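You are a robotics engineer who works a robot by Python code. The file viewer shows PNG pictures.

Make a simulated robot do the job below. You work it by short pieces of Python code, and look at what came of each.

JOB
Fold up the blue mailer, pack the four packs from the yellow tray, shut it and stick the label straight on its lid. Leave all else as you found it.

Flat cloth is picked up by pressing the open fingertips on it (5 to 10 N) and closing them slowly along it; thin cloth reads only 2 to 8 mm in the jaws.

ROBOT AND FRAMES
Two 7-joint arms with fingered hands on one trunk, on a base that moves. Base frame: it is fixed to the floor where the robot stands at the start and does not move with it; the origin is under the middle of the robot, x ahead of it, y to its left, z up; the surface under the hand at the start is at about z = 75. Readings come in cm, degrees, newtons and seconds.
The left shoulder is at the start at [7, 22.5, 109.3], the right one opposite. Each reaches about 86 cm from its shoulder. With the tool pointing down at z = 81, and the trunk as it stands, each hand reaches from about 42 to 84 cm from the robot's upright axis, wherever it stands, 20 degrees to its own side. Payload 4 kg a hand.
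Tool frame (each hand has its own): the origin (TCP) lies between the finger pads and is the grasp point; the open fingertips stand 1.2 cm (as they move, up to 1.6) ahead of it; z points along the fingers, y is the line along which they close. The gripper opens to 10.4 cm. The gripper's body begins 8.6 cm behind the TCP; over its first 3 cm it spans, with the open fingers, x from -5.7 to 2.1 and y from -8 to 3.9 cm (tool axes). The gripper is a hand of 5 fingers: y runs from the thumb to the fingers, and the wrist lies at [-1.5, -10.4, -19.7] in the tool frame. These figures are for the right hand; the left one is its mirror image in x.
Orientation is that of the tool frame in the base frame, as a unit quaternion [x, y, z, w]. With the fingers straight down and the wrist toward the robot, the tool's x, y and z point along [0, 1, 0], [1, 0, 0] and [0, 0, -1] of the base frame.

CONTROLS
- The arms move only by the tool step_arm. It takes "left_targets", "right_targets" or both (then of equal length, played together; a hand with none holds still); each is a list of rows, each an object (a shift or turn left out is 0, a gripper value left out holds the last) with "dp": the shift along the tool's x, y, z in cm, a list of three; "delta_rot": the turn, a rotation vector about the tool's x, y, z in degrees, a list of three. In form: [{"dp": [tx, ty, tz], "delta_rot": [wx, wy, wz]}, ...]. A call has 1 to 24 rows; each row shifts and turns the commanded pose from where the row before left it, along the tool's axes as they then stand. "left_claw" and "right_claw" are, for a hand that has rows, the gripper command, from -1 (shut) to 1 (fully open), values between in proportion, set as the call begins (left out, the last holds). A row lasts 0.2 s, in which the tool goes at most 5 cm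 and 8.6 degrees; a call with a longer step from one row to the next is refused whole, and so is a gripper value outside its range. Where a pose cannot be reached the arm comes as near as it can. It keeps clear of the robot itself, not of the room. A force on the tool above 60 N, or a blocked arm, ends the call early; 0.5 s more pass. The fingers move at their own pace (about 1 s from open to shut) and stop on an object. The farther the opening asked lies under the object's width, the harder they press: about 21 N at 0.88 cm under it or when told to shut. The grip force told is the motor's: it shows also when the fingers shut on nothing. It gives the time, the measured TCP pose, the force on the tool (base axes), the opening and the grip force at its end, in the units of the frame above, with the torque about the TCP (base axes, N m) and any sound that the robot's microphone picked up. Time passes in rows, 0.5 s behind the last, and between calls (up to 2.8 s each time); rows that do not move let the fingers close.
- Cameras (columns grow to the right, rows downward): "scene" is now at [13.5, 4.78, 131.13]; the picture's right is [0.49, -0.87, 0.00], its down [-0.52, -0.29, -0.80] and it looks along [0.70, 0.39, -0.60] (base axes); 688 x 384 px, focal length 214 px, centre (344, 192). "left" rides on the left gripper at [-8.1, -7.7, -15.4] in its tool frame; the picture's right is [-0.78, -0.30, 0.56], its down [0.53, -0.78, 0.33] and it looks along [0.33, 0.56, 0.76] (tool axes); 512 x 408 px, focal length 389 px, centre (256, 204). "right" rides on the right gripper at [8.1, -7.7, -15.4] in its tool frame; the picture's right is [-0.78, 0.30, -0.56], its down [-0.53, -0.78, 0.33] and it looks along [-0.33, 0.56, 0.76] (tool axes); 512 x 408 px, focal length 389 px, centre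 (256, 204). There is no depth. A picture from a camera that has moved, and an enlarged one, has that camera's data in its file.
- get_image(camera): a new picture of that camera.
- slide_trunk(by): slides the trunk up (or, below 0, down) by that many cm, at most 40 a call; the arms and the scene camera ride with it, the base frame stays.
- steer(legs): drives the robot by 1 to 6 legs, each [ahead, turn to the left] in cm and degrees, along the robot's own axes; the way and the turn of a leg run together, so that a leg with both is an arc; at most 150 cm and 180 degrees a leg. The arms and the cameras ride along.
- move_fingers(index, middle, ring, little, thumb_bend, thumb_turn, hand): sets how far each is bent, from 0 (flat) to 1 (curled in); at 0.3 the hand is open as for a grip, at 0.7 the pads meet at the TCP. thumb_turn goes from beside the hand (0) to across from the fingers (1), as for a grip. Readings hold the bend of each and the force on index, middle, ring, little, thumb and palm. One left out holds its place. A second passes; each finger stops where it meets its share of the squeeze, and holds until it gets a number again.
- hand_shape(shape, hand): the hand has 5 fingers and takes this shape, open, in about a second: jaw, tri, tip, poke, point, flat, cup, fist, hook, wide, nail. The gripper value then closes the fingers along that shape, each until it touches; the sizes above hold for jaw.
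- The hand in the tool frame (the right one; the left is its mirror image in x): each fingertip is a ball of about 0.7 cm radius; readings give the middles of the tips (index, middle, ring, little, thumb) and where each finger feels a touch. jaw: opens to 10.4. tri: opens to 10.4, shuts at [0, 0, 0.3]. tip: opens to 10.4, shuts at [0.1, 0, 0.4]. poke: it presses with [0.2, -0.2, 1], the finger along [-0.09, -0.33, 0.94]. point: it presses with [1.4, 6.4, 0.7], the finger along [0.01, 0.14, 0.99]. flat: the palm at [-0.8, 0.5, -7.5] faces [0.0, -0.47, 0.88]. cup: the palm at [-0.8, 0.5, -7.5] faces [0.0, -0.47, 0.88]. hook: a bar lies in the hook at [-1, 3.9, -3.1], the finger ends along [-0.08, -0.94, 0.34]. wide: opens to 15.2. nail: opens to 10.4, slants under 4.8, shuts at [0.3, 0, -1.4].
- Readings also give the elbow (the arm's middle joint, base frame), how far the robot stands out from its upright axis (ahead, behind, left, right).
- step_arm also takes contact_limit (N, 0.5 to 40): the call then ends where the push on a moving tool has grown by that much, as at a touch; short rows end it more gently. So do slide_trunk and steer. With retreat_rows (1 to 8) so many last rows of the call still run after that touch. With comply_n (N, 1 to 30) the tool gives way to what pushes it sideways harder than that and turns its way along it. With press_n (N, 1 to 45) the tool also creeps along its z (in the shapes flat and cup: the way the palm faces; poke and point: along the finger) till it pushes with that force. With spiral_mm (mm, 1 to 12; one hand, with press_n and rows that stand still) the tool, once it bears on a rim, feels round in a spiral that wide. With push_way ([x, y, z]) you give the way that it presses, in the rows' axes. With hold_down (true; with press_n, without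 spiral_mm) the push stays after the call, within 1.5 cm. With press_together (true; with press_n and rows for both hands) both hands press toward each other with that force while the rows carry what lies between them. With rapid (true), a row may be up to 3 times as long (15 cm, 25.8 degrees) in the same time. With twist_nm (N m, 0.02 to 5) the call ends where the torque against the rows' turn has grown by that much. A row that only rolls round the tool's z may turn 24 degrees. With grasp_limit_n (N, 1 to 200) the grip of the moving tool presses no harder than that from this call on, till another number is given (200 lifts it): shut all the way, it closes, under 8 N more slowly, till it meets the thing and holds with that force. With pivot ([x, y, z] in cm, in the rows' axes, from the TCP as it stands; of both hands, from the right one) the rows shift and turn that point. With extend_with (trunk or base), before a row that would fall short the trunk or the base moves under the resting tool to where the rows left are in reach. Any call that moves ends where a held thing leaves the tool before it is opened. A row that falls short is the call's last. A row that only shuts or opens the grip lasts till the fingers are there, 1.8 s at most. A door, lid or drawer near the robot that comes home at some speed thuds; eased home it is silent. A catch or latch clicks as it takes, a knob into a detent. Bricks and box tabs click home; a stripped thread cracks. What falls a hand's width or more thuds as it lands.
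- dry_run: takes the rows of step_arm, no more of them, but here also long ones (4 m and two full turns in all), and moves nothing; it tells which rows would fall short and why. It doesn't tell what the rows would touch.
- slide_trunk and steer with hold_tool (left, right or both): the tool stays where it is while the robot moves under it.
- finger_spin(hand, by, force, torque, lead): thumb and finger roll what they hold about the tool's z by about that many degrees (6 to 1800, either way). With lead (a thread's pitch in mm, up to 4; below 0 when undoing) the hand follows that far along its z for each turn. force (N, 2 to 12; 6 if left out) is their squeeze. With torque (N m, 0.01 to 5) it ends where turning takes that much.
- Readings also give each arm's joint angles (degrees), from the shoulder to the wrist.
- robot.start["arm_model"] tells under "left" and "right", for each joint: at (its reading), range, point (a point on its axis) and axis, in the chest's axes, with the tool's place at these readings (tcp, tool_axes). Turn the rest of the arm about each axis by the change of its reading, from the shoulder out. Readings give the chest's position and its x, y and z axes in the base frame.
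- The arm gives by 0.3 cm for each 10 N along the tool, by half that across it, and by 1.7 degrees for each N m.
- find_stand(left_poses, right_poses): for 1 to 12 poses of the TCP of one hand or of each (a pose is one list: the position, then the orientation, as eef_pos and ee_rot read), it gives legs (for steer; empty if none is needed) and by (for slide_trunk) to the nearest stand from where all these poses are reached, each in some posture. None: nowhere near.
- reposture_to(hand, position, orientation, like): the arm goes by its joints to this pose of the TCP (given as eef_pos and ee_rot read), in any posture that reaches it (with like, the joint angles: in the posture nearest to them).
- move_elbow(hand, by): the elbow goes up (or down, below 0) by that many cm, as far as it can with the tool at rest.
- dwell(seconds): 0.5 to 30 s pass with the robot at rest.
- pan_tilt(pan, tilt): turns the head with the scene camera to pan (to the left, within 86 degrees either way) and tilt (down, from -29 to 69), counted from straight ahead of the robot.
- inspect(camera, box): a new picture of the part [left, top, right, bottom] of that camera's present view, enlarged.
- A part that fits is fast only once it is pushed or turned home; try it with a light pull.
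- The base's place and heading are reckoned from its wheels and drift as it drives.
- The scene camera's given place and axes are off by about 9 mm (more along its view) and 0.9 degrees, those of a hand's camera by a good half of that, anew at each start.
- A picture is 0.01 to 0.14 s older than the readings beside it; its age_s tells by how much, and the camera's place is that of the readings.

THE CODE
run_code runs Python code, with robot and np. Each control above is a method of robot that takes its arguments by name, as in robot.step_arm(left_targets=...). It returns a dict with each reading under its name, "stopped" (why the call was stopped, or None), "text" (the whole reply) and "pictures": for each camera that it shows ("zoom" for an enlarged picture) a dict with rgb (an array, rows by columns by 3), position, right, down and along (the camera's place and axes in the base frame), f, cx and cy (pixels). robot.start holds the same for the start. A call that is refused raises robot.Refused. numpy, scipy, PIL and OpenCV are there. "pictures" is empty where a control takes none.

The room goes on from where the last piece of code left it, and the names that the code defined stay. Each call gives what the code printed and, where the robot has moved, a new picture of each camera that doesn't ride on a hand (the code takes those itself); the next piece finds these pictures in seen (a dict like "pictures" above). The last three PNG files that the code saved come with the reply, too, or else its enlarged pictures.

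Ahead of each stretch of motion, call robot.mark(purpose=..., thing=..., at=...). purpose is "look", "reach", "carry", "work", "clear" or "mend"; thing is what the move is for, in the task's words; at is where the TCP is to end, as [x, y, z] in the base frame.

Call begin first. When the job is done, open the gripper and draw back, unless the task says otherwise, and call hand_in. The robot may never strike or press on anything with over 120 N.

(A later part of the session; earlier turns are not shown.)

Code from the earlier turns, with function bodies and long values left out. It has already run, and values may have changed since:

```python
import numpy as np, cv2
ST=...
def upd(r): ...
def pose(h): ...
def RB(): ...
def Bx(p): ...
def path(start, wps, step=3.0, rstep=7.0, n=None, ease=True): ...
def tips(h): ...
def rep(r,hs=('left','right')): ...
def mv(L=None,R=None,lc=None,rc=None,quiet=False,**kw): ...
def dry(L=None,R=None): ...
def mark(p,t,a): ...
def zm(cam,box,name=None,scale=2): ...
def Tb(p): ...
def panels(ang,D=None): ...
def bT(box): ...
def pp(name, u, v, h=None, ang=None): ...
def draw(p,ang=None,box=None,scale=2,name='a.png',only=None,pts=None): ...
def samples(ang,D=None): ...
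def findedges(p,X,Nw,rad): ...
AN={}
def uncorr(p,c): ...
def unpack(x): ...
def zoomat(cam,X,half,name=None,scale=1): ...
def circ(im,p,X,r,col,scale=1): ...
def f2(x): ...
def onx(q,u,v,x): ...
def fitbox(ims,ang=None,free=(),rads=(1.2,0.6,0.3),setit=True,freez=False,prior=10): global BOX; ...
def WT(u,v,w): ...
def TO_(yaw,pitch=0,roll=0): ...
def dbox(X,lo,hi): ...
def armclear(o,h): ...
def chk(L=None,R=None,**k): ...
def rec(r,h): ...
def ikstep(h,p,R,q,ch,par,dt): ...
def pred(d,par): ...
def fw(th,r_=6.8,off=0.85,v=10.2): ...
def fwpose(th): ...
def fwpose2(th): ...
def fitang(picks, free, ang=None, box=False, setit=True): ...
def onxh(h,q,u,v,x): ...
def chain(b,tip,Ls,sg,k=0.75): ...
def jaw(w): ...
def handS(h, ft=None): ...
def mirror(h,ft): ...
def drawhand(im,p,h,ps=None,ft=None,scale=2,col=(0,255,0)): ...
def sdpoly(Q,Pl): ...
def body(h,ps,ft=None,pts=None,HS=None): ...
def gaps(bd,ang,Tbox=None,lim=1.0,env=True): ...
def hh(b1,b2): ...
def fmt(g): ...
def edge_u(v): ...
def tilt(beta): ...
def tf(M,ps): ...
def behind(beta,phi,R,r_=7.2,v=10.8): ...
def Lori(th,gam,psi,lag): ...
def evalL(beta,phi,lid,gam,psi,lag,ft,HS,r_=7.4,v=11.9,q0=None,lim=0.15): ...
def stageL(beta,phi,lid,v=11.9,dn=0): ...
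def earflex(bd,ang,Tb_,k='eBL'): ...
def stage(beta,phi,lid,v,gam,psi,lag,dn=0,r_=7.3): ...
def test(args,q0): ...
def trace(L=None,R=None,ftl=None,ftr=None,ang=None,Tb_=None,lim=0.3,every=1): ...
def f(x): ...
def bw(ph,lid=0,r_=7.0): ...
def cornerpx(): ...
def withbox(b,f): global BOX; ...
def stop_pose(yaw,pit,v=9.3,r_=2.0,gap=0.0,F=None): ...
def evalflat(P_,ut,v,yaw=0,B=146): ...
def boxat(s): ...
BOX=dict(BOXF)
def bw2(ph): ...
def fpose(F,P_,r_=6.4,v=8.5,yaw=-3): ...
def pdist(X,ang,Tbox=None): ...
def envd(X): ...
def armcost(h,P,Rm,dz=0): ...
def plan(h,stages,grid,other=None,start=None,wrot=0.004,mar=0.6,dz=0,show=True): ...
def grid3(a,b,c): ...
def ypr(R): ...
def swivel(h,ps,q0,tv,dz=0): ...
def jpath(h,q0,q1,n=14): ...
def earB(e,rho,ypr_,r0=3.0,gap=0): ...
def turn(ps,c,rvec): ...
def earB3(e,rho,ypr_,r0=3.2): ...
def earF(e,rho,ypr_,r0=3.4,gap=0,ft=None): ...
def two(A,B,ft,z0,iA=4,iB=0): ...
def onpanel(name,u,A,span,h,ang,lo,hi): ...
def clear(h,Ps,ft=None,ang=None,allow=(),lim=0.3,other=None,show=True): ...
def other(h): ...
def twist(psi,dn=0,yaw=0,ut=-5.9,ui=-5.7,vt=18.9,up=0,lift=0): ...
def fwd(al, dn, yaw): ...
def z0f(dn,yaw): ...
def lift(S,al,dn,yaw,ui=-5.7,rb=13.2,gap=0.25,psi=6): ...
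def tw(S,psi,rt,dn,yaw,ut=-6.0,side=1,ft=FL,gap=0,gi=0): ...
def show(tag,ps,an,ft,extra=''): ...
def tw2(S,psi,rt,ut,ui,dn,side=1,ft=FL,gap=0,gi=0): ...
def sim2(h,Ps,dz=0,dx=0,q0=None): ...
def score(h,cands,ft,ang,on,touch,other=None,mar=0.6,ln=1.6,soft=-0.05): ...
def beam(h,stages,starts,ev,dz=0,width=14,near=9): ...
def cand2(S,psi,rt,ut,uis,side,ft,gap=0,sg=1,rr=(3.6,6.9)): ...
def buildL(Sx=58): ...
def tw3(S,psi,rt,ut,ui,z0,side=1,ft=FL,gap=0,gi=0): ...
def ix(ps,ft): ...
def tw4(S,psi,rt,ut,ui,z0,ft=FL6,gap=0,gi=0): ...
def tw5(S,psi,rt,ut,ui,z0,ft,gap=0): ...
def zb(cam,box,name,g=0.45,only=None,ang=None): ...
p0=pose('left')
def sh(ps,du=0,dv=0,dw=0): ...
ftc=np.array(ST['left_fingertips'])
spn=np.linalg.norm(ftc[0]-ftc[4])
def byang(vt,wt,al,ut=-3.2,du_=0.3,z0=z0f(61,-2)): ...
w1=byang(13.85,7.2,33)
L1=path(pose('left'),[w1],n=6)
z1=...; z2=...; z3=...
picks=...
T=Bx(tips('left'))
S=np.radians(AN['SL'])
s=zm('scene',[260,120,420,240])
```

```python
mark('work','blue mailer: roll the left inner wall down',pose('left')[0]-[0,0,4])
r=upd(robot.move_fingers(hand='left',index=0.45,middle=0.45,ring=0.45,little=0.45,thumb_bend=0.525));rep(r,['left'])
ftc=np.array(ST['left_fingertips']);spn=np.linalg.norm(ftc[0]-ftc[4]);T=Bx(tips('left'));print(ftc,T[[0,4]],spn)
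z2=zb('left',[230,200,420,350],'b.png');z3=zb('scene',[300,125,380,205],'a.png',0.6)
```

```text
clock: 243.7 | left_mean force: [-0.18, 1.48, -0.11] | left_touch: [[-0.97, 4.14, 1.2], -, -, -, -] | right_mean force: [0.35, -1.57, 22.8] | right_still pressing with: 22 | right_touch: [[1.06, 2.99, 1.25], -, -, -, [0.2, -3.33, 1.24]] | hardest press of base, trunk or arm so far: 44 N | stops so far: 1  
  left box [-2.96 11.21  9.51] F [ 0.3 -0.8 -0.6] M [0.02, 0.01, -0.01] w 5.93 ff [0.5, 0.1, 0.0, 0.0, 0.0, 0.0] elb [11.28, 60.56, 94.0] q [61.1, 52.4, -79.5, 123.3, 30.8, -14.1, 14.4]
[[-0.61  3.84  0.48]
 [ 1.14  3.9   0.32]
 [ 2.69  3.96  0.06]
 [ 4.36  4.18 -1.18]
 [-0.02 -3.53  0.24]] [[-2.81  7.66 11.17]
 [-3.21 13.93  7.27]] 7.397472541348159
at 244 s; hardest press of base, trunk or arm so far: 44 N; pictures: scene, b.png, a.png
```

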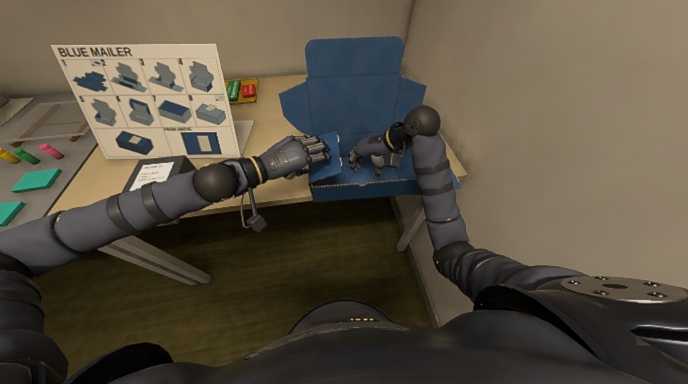

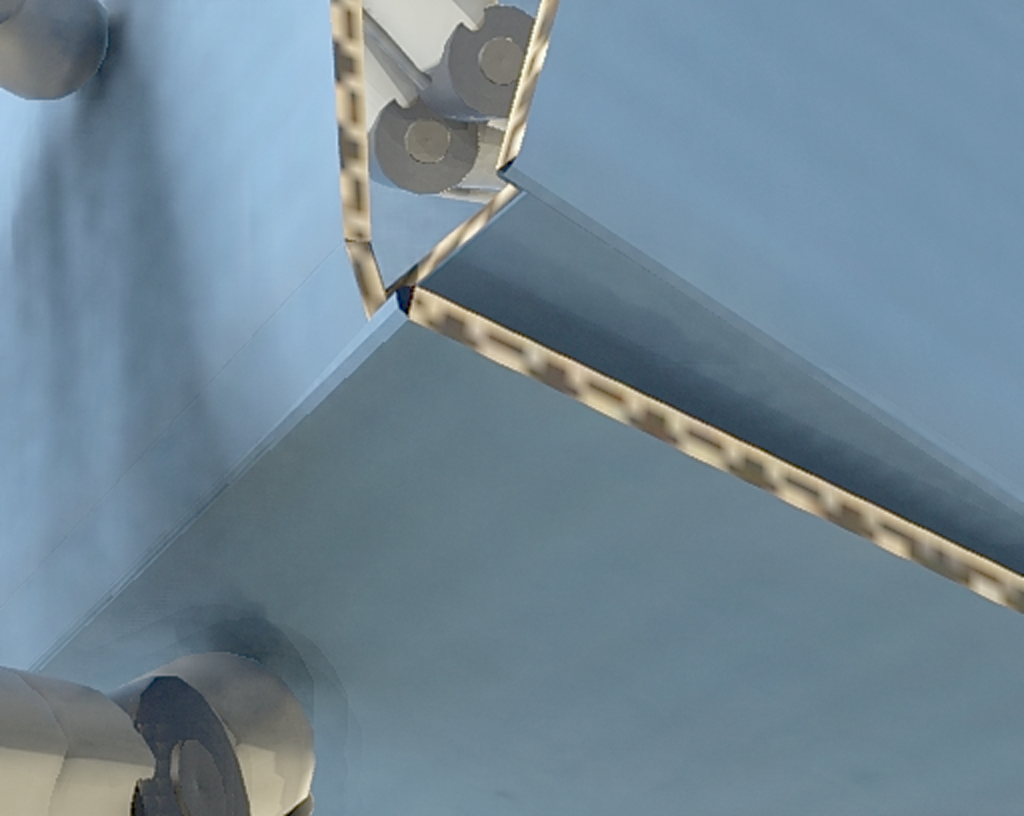

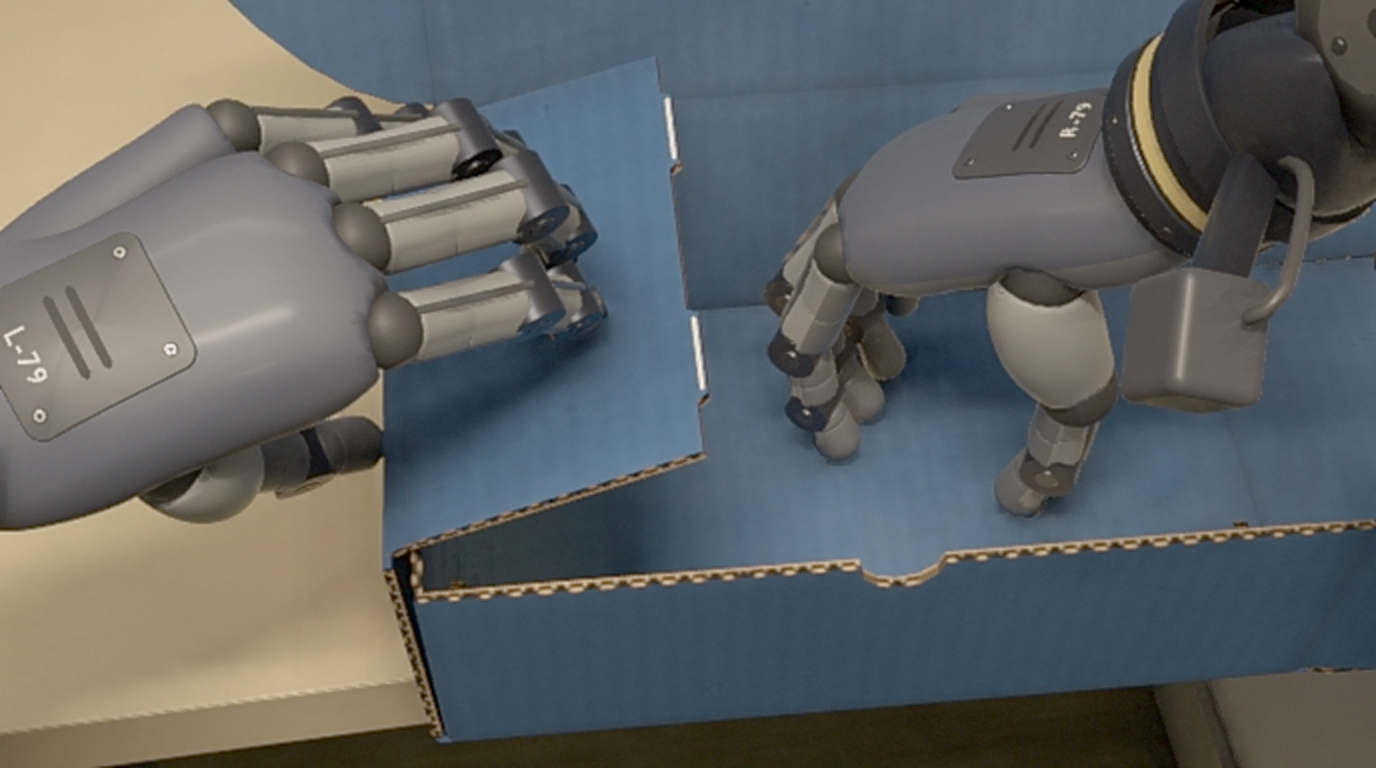

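```python
import inspect as _i, os
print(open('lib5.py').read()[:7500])
zb('scene',[260,110,420,230],'a.png')
zb('right',[0,0,512,408],'b.png')
zb('left',[0,0,512,408],'c.png')
```

```text
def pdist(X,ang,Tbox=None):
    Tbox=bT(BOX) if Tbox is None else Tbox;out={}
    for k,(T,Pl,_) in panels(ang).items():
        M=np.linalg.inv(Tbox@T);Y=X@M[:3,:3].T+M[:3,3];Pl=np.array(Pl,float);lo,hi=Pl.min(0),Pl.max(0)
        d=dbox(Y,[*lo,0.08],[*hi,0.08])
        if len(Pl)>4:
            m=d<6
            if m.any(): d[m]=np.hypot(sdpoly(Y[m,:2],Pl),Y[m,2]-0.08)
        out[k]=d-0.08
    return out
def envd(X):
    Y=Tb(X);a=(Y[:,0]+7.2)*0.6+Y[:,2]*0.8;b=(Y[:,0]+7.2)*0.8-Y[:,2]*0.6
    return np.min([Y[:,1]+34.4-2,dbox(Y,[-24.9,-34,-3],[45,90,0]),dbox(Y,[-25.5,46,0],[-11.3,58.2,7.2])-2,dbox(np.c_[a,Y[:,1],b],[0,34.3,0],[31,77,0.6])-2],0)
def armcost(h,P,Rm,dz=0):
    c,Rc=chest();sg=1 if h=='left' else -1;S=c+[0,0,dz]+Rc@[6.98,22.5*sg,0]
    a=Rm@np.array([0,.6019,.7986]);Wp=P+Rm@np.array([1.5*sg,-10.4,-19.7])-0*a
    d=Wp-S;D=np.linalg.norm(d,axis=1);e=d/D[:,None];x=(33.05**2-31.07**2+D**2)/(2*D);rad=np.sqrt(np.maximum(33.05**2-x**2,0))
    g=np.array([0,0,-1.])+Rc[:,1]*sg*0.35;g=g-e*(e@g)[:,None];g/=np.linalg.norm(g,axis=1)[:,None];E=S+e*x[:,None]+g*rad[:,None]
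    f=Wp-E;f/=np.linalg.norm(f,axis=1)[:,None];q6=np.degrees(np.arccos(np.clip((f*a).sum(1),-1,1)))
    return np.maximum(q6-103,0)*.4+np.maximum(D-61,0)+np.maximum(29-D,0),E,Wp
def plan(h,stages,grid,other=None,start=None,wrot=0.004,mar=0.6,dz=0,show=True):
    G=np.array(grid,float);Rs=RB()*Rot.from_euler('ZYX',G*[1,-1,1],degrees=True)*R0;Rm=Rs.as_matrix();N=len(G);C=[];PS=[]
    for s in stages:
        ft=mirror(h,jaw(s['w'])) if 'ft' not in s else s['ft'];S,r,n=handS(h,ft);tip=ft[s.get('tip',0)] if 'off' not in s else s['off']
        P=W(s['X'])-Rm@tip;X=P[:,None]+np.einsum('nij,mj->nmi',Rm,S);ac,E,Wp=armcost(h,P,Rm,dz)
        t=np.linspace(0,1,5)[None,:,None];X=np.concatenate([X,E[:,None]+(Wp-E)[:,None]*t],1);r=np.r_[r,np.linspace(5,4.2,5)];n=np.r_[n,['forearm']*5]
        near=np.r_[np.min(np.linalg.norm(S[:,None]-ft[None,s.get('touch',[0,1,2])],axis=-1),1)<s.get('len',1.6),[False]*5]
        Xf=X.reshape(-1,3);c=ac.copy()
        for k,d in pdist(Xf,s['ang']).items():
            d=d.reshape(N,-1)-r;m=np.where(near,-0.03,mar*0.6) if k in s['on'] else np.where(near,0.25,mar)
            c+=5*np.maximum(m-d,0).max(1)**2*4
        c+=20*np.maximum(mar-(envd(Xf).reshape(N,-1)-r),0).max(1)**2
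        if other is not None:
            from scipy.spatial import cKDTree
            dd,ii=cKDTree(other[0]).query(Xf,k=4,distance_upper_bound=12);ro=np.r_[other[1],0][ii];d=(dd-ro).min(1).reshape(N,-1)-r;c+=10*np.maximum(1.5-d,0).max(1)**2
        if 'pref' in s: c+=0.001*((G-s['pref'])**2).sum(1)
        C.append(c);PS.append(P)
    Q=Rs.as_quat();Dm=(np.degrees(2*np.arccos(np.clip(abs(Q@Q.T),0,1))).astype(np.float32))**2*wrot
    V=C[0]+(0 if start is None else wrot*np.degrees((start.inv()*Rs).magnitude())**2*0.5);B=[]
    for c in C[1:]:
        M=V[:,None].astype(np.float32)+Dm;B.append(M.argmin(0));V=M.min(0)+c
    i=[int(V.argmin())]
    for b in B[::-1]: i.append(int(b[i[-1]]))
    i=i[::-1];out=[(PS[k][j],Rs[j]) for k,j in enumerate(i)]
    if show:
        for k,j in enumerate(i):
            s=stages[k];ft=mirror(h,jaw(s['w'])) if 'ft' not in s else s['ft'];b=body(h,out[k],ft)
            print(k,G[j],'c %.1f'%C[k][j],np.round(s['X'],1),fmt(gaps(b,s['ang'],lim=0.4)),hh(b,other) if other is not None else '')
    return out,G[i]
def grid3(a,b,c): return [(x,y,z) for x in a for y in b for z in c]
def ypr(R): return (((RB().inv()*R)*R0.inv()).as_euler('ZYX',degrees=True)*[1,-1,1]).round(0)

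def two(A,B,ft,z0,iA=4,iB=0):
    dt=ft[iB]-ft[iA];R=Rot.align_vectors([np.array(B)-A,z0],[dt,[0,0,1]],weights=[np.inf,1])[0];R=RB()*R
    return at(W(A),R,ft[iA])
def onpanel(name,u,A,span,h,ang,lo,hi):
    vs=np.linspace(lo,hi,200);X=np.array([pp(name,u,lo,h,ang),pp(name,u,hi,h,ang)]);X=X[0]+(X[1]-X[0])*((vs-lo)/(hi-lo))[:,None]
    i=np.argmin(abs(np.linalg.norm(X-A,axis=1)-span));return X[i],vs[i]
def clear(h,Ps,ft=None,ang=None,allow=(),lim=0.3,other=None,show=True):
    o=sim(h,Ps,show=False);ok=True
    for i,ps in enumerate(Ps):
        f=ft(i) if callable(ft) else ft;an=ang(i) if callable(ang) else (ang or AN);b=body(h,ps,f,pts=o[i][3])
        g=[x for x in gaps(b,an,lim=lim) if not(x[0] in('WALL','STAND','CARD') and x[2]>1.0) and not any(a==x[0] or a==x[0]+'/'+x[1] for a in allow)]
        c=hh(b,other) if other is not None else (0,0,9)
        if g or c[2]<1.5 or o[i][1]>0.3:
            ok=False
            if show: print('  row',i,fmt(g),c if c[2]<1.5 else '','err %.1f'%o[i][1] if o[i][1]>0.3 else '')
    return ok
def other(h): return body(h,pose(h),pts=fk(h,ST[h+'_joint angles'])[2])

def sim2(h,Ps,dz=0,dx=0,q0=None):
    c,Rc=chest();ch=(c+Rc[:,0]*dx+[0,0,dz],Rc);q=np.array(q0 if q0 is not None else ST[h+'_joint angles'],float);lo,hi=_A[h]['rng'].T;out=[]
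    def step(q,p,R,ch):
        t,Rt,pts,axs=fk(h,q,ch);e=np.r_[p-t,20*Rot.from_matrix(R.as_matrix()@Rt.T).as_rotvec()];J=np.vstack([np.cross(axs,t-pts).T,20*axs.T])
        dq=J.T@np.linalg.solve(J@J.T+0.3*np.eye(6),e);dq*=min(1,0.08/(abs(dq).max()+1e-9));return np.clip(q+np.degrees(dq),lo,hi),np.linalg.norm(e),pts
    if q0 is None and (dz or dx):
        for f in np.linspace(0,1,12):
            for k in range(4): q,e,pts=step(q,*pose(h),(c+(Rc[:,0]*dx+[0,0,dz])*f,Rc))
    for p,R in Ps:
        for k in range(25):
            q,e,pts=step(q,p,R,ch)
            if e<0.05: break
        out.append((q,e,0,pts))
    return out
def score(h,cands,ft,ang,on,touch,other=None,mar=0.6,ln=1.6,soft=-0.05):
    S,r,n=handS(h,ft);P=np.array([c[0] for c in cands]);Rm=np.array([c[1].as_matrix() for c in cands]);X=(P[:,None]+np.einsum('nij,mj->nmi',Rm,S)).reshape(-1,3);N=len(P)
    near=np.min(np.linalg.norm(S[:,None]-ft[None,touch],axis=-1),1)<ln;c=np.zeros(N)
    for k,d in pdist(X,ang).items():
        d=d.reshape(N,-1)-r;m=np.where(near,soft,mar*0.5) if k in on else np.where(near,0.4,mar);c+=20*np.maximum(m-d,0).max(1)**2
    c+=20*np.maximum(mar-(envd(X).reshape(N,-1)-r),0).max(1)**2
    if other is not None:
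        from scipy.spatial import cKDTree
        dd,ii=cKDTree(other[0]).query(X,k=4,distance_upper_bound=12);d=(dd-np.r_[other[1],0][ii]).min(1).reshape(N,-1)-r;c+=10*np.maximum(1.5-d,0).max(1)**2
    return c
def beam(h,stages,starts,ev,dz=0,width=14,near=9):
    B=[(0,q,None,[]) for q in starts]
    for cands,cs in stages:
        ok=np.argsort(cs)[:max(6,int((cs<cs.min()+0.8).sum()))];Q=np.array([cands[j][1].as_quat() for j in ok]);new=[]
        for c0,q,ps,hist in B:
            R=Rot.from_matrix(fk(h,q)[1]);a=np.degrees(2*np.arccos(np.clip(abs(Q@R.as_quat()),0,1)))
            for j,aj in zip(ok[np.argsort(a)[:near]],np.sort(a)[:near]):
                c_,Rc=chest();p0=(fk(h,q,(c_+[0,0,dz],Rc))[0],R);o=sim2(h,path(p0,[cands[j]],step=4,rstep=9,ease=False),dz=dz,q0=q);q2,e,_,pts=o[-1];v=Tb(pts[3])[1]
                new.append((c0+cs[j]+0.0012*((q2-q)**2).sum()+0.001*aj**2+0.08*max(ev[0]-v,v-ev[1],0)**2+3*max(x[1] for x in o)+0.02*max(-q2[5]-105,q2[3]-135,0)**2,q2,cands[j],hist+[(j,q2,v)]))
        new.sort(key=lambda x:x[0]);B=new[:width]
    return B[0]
at 244 s; hardest press of base, trunk or arm so far: 44 N; pictures: a.png, b.png, c.png
```

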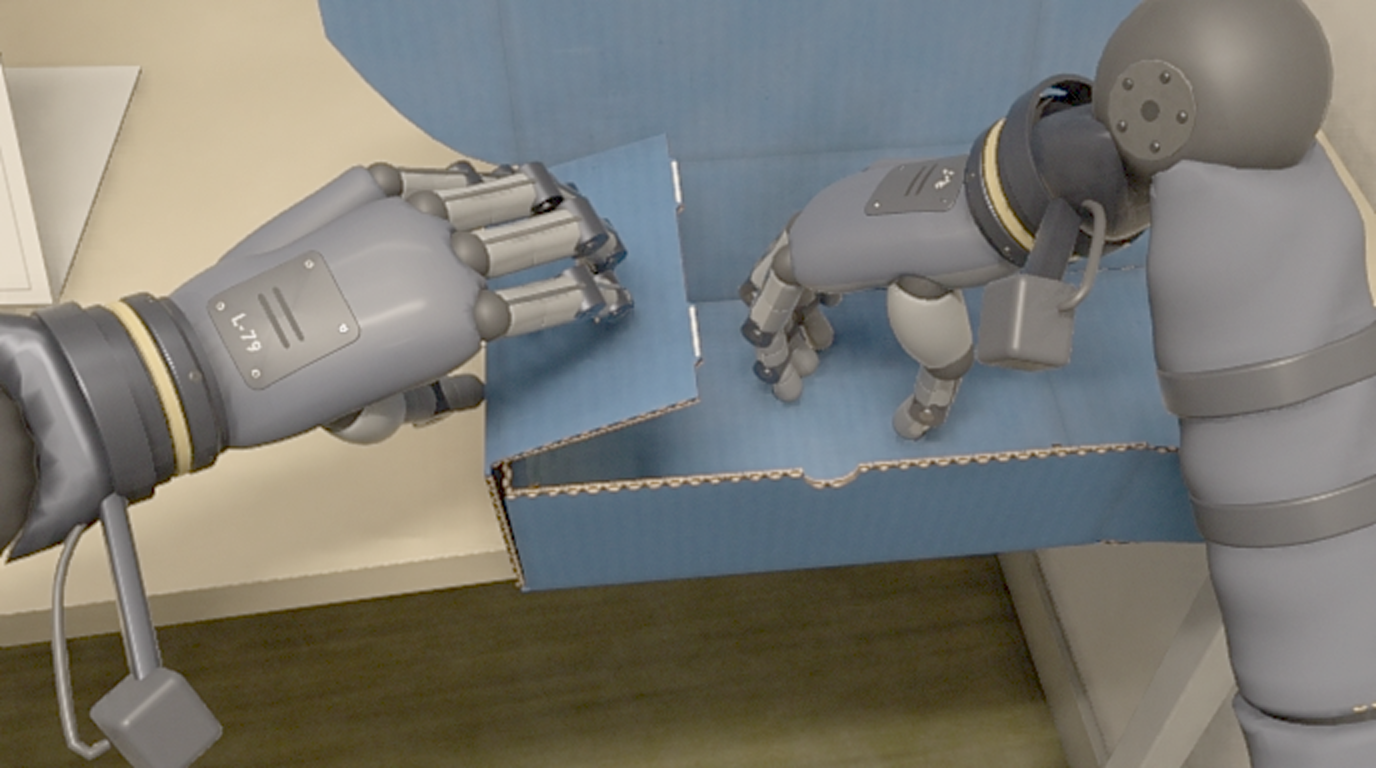

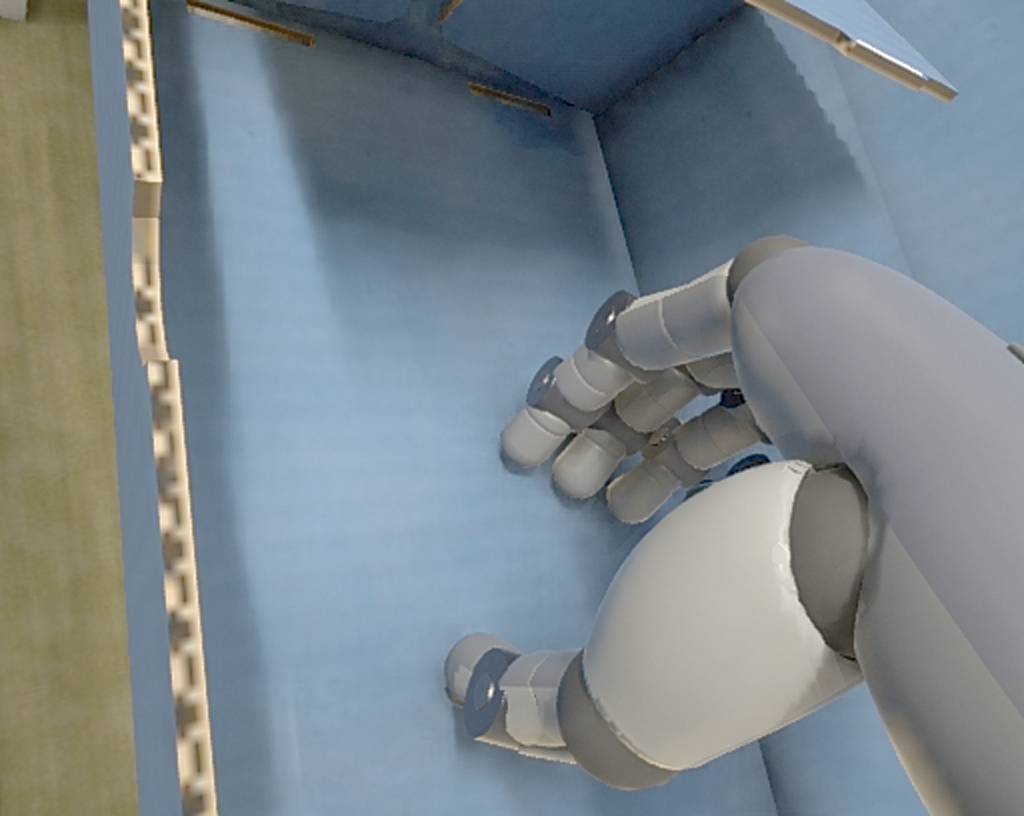

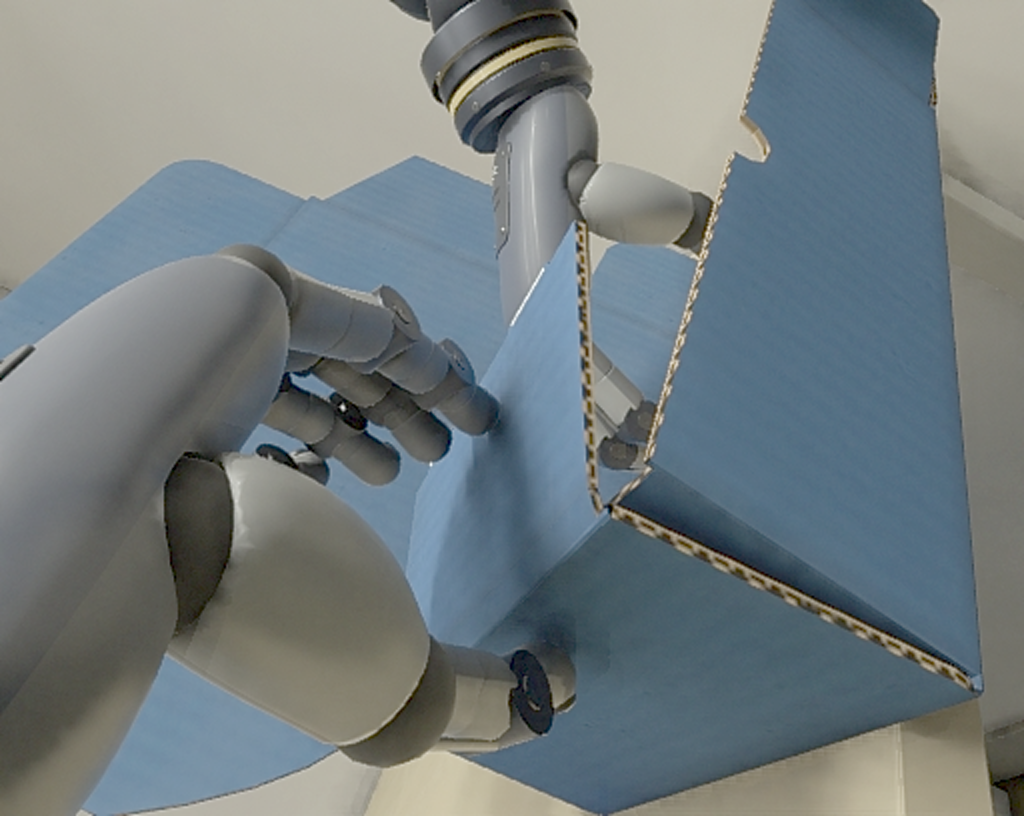

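```python
print(AN, BOX)
print(Bx(tips('left')).round(2)); print(Bx(tips('right')).round(2))
print(ST['left_bend'],ST['left_fingertips'],ST['left_joint angles'],ypr(pose('left')[1]))
```

```text
{'F': np.float64(81.87288056487365), 'B': np.float64(82.70756094394939), 'lid': np.float64(-1.6257616118539169), 'eFL': np.float64(88.30304873094587), 'eBL': 86, 'dL': np.float64(-0.7371828486843043), 'eBR': np.float64(-4.936255261850186), 'eFR': np.float64(-5.879486460969464), 'SL': np.float64(83.80193524061097), 'spL': 55, 'inL': np.float64(28.30749361962054)} {'c': array([41.16,  5.05, 74.89]), 'yaw': np.float64(2.7985026743737054)}
[[-2.81  7.66 11.17]
 [-1.45  8.38 12.03]
 [-0.31  9.06 12.87]
 [ 0.4  10.09 14.55]
 [-3.21 13.93  7.27]]
[[ 0.95 -0.12  1.24]
 [ 2.33 -0.99  1.23]
 [ 3.76 -1.98  1.65]
 [ 5.11 -2.48  2.91]
 [-1.74 -5.22  1.32]]
[0.46, 0.45, 0.45, 0.45, 0.48, 1.0] [[-0.61, 3.84, 0.48], [1.14, 3.9, 0.32], [2.69, 3.96, 0.06], [4.36, 4.18, -1.18], [-0.02, -3.53, 0.24]] [61.1, 52.4, -79.5, 123.3, 30.8, -14.1, 14.4] [-83.  36.  30.]
at 244 s; hardest press of base, trunk or arm so far: 44 N; pictures: none, as the robot has not moved
```

```python
p0=pose('left'); ft=np.array(ST['left_fingertips'])
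P=path(p0,[sh(p0,0,-0.36,-0.5),sh(p0,0,-0.38,-3.9)],step=0.5)
def anof(ps,ft=ft,S=89.5,s='L'):
    # inner wall angle from the index tip
    sg=1 if s=='L' else -1
    X=Bx(ps[0]+ps[1].apply(ft[0])); best=None
    for psi in np.arange(40,185,1.):
        an=dict(AN);an.update({'S'+s:S,'sp'+s:min(psi*0.66,90),'in'+s:psi-min(psi*0.66,90)})
        T=panels(an)['in'+s][0];Y=np.linalg.inv(T)@np.r_[X,1]
        e=abs(Y[2]+0.72)
        if best is None or e<best[0]: best=(e,an,psi,abs(Y[1])-21.42)
    return best[1],best[2]+S,best[3]
bH=other('right')
for i in (0,3,6,len(P)-1):
    an,th,r_=anof(P[i]);show(str(i),P[i],an,ft,'th %.0f r %.2f'%(th,r_))
o=sim2('left',P);print(o[-1][0].round(0))
if dry(L=P):
    mark('work','left inner wall of the mailer',P[-1][0])
    r=mv(L=P,contact_limit=12)
print(Bx(tips('left')).round(2))
zb('scene',[260,110,420,230],'a.png')
zb('right',[70,0,330,110],'b.png')
zb('left',[200,150,512,408],'c.png')
```

```text
0 th [-3.2 13.8  7.2] ix [-2.8  7.5 11.1] [-83.  36.  30.] th 162 r 5.10 eFL/thumb:0.5 SL/thumb:0.4 inL/index:0.0 6.9
3 th [-3.2 13.6  6.1] ix [-2.8  7.3 10. ] [-83.  36.  30.] th 174 r 4.95 eFL/thumb:0.2 SL/thumb:0.1 inL/index:0.0 6.6
6 th [-3.2 13.6  4.8] ix [-2.8  7.3  8.7] [-83.  36.  30.] th 188 r 4.73 eFL/thumb:0.2 SL/thumb:0.1 inL/index:0.0 6.5
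10 th [-3.2 13.6  3.4] ix [-2.8  7.3  7.3] [-83.  36.  30.] th 204 r 4.85 eFL/thumb:0.2 SL/thumb:0.1 inL/index:0.0 inL/middle:0.5 6.4
[ 54.  50. -78. 120.  26. -12.  13.]
dry: every row is in reach
clock: 246.5 | left_touch: [[-0.73, 3.01, 0.75], -, -, -, [-0.49, -2.92, 0.5]] | right_still pressing with: 22 | right_touch: [[0.94, 2.98, 1.13], -, -, -, [0.19, -3.23, 1.21]] | left joints allow a turn about the tool's z of: [170.0, -90.0] | hardest press of base, trunk or arm so far: 44 N | stops so far: 1  
  left box [-3.15 10.79  5.85] F [-0.2  0.   4. ] M [-0.1, 0.0, -0.02] w 5.48 ff [3.6, 0.0, 0.0, 0.1, 0.3, 0.0] elb [10.58, 59.77, 91.22] q [53.7, 50.4, -77.6, 120.2, 25.6, -11.6, 13.4]
[[-2.95  7.58  7.31]
 [-1.65  7.97  8.39]
 [-0.51  8.66  9.23]
 [ 0.19  9.7  10.9 ]
 [-3.55 13.47  3.62]]
at 247 s; hardest press of base, trunk or arm so far: 44 N; pictures: scene, a.png, b.png, c.png
```

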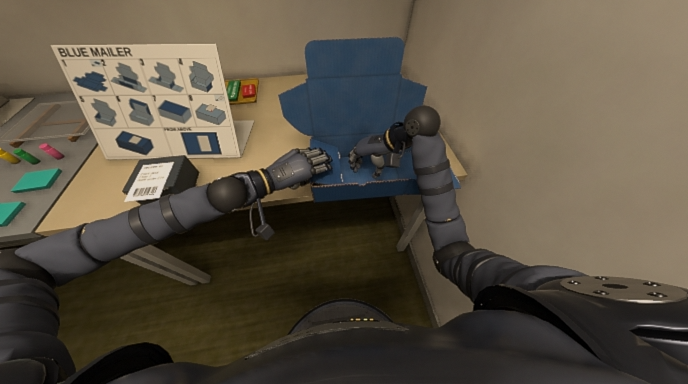

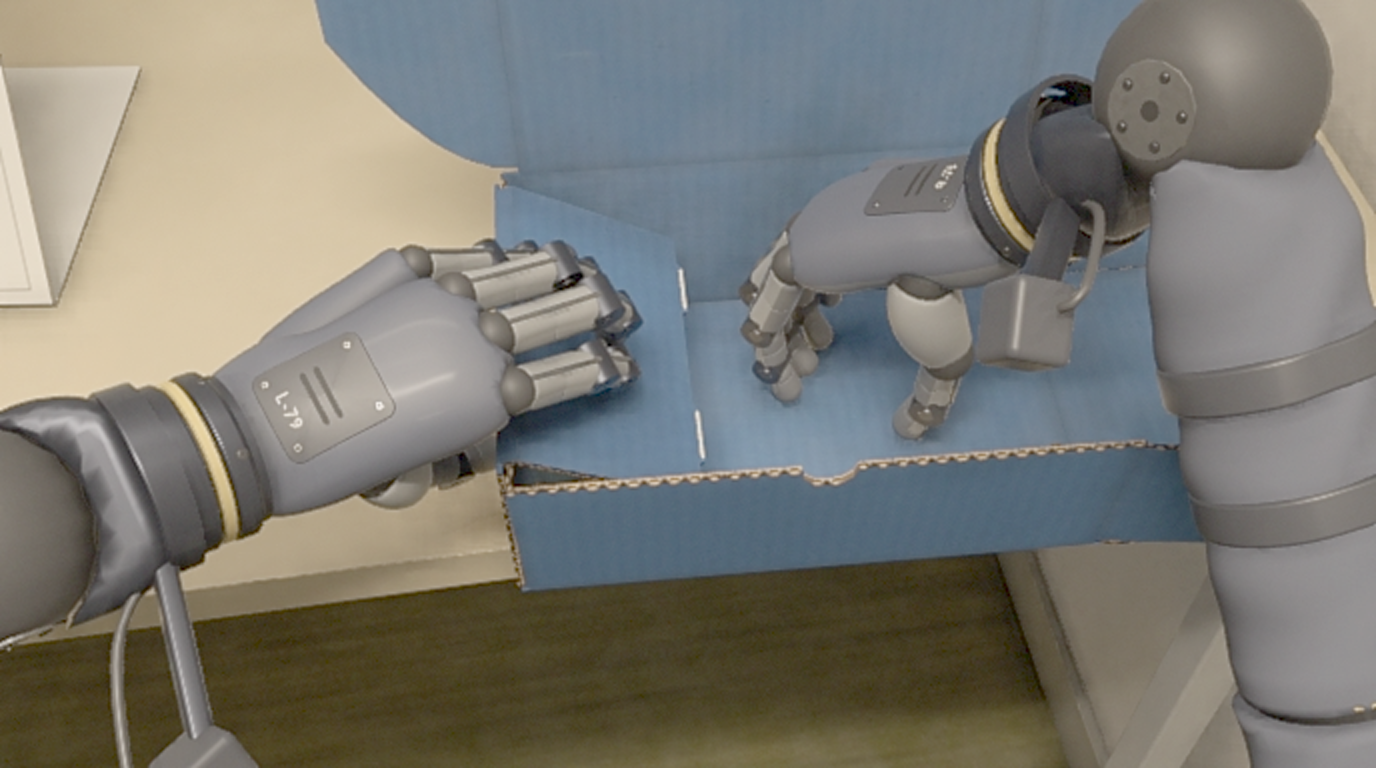

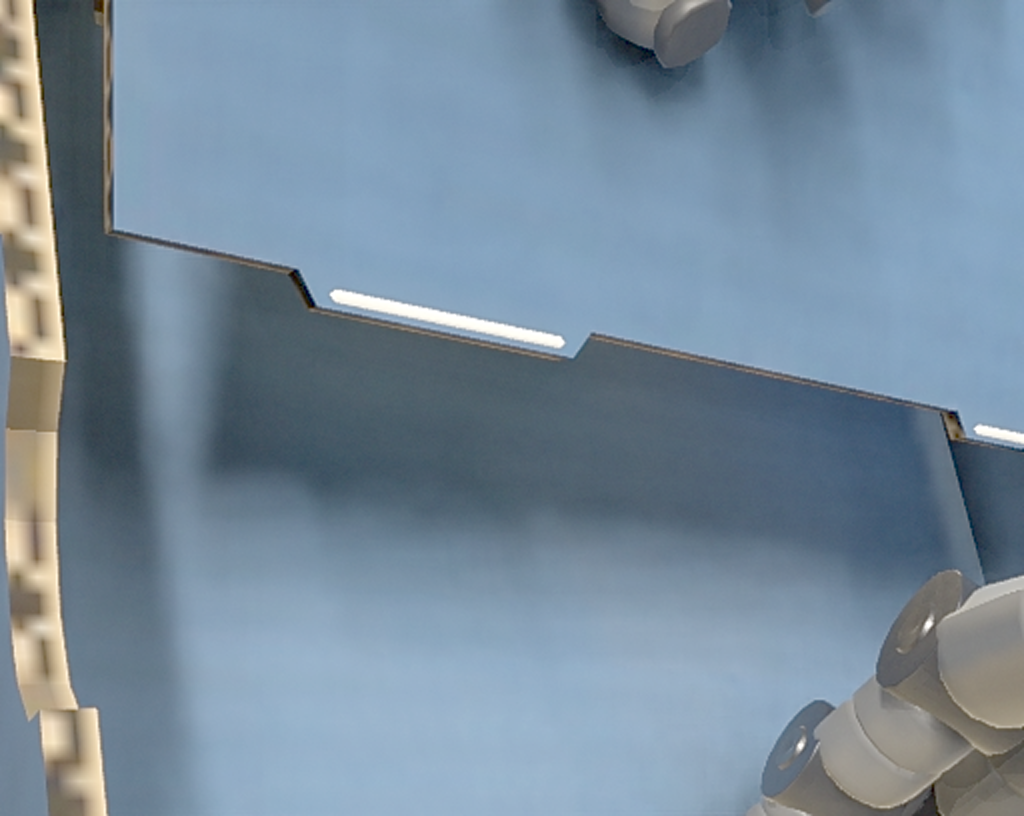

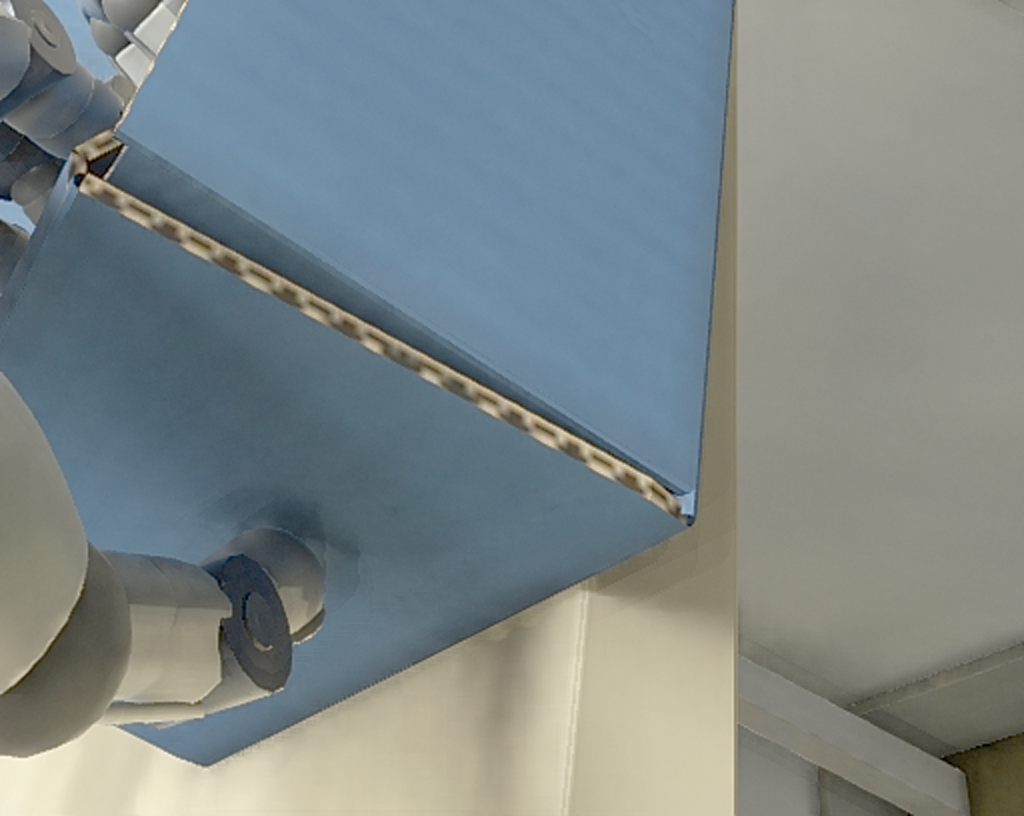

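```python
print(ST['left_bend'],ST['left_fingertips'])
r=upd(robot.move_fingers(index=0.62,middle=0.62,ring=0.62,little=0.6,hand='left'));rep(r,['left'])
print(ST['left_bend'],ST['left_fingertips'])
print(Bx(tips('left')).round(2)); ft=np.array(ST['left_fingertips']); print(anof(pose('left'),ft)[1:])
zb('scene',[260,110,420,230],'a.png')
zb('right',[40,0,400,150],'b.png')
zb('left',[200,150,512,408],'c.png')
```

```text
[0.49, 0.45, 0.45, 0.45, 0.5, 0.99] [[-0.52, 3.45, 0.52], [1.14, 3.9, 0.32], [2.69, 3.96, 0.06], [4.36, 4.18, -1.18], [-0.16, -3.51, 0.15]]
clock: 247.9 | left_mean force: [1.33, 1.3, 2.66] | left_touch: [-, [1.13, 1.96, 0.78], [2.68, 1.71, 0.17], -, [-0.53, -2.91, 0.26]] | right_mean force: [-0.54, -1.34, 22.63] | right_still pressing with: 22 | right_touch: [[0.98, 2.96, 1.27], -, -, -, [0.22, -3.32, 1.13]] | hardest press of base, trunk or arm so far: 44 N | stops so far: 1  
  left box [-3.16 10.77  5.6 ] F [1.3 2.7 2.7] M [0.16, -0.06, -0.11] w 4.71 ff [0.0, 2.9, 2.7, 0.0, 6.3, 0.0] elb [10.58, 59.33, 91.34] q [54.1, 50.3, -78.1, 120.2, 25.6, -11.9, 13.1]
[0.53, 0.55, 0.59, 0.45, 0.5, 0.99] [[-0.73, 2.9, 0.48], [1.21, 2.57, 0.64], [2.8, 2.08, 0.08], [4.73, 3.99, -1.06], [-0.18, -3.33, 0.08]]
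[[-3.21  7.93  6.66]
 [-1.55  8.89  7.15]
 [-0.6  10.16  7.91]
 [ 0.53  9.88 10.61]
 [-3.58 13.34  3.53]]
(np.float64(213.5), np.float64(4.388938214676006))
at 248 s; hardest press of base, trunk or arm so far: 44 N; pictures: scene, a.png, b.png, c.png
```

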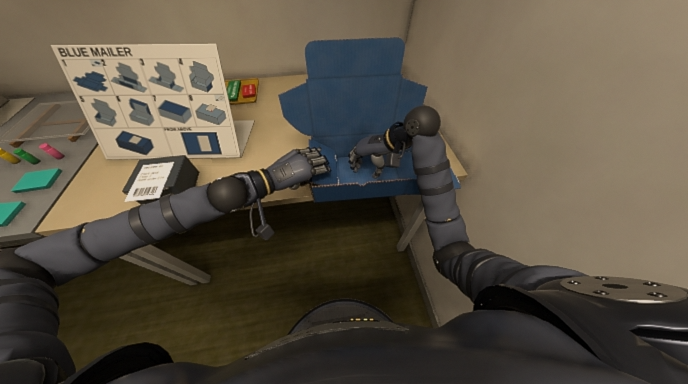

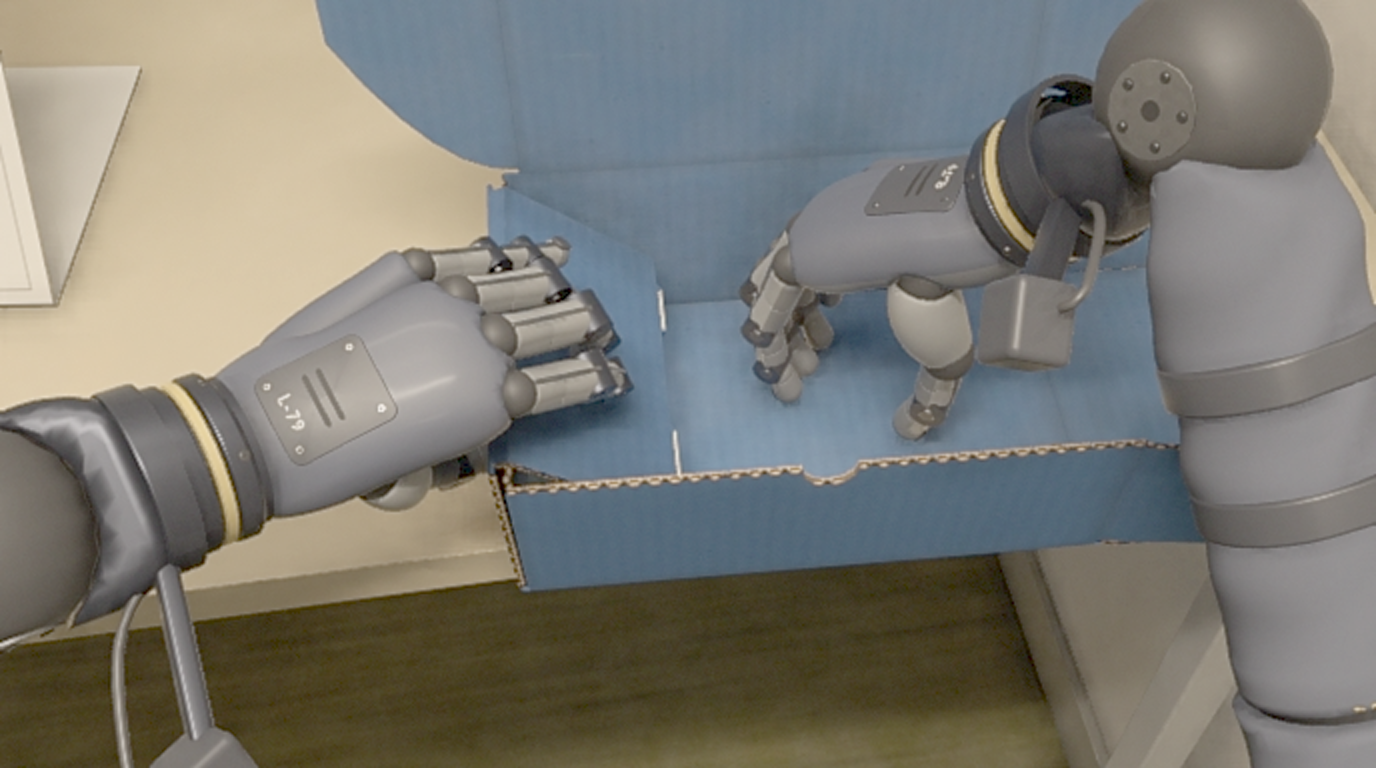

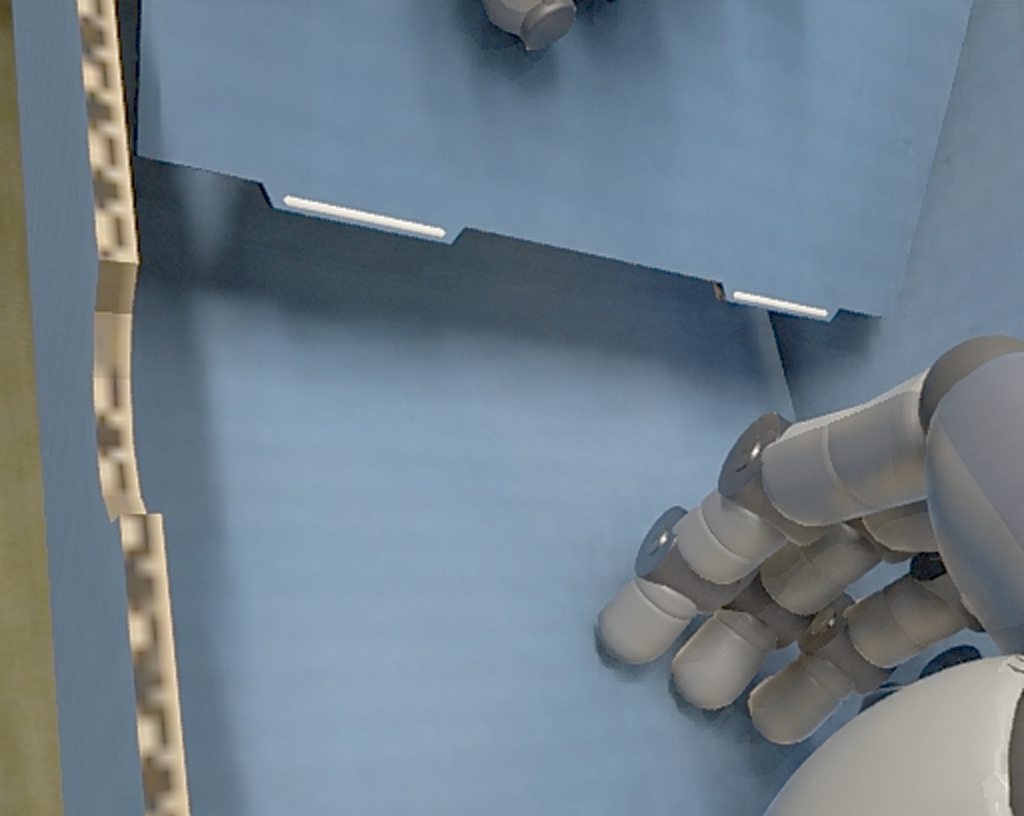

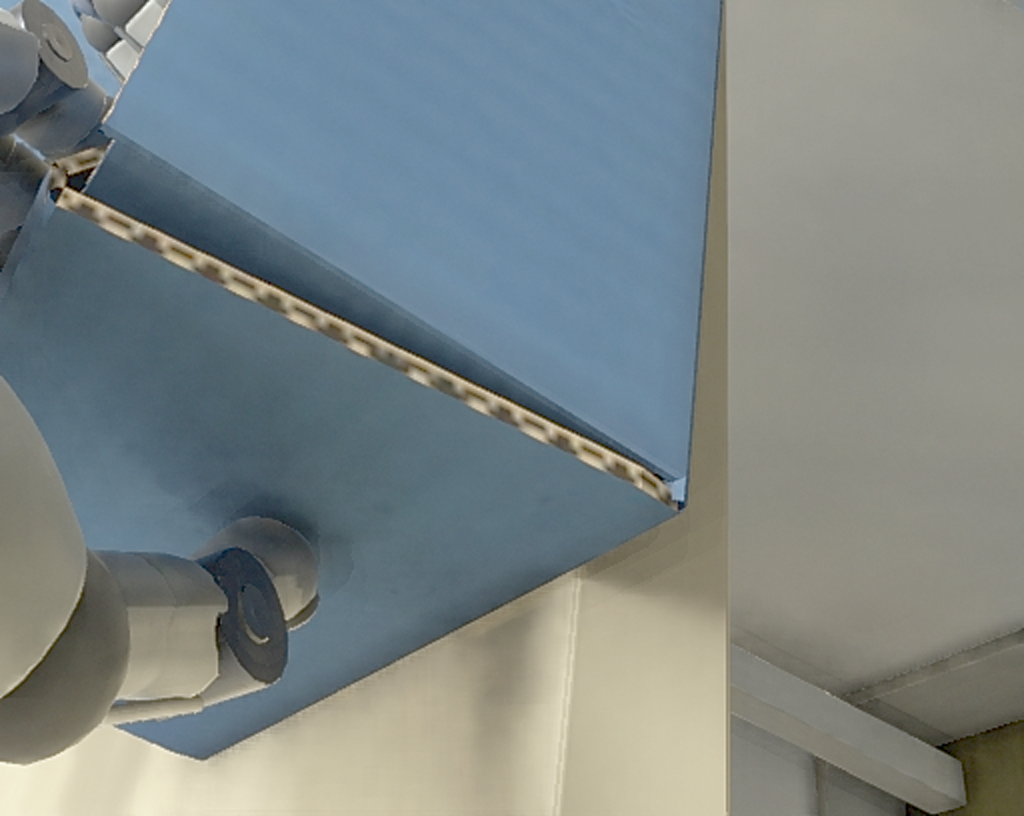

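```python
r=robot.get_image(camera='left');print(r.keys());print(r['text'][:1500])
```

```text
dict_keys(['stopped', 'text', 'taken', 'pictures'])
taken
at 248 s; hardest press of base, trunk or arm so far: 44 N; pictures: none, as the robot has not moved
```

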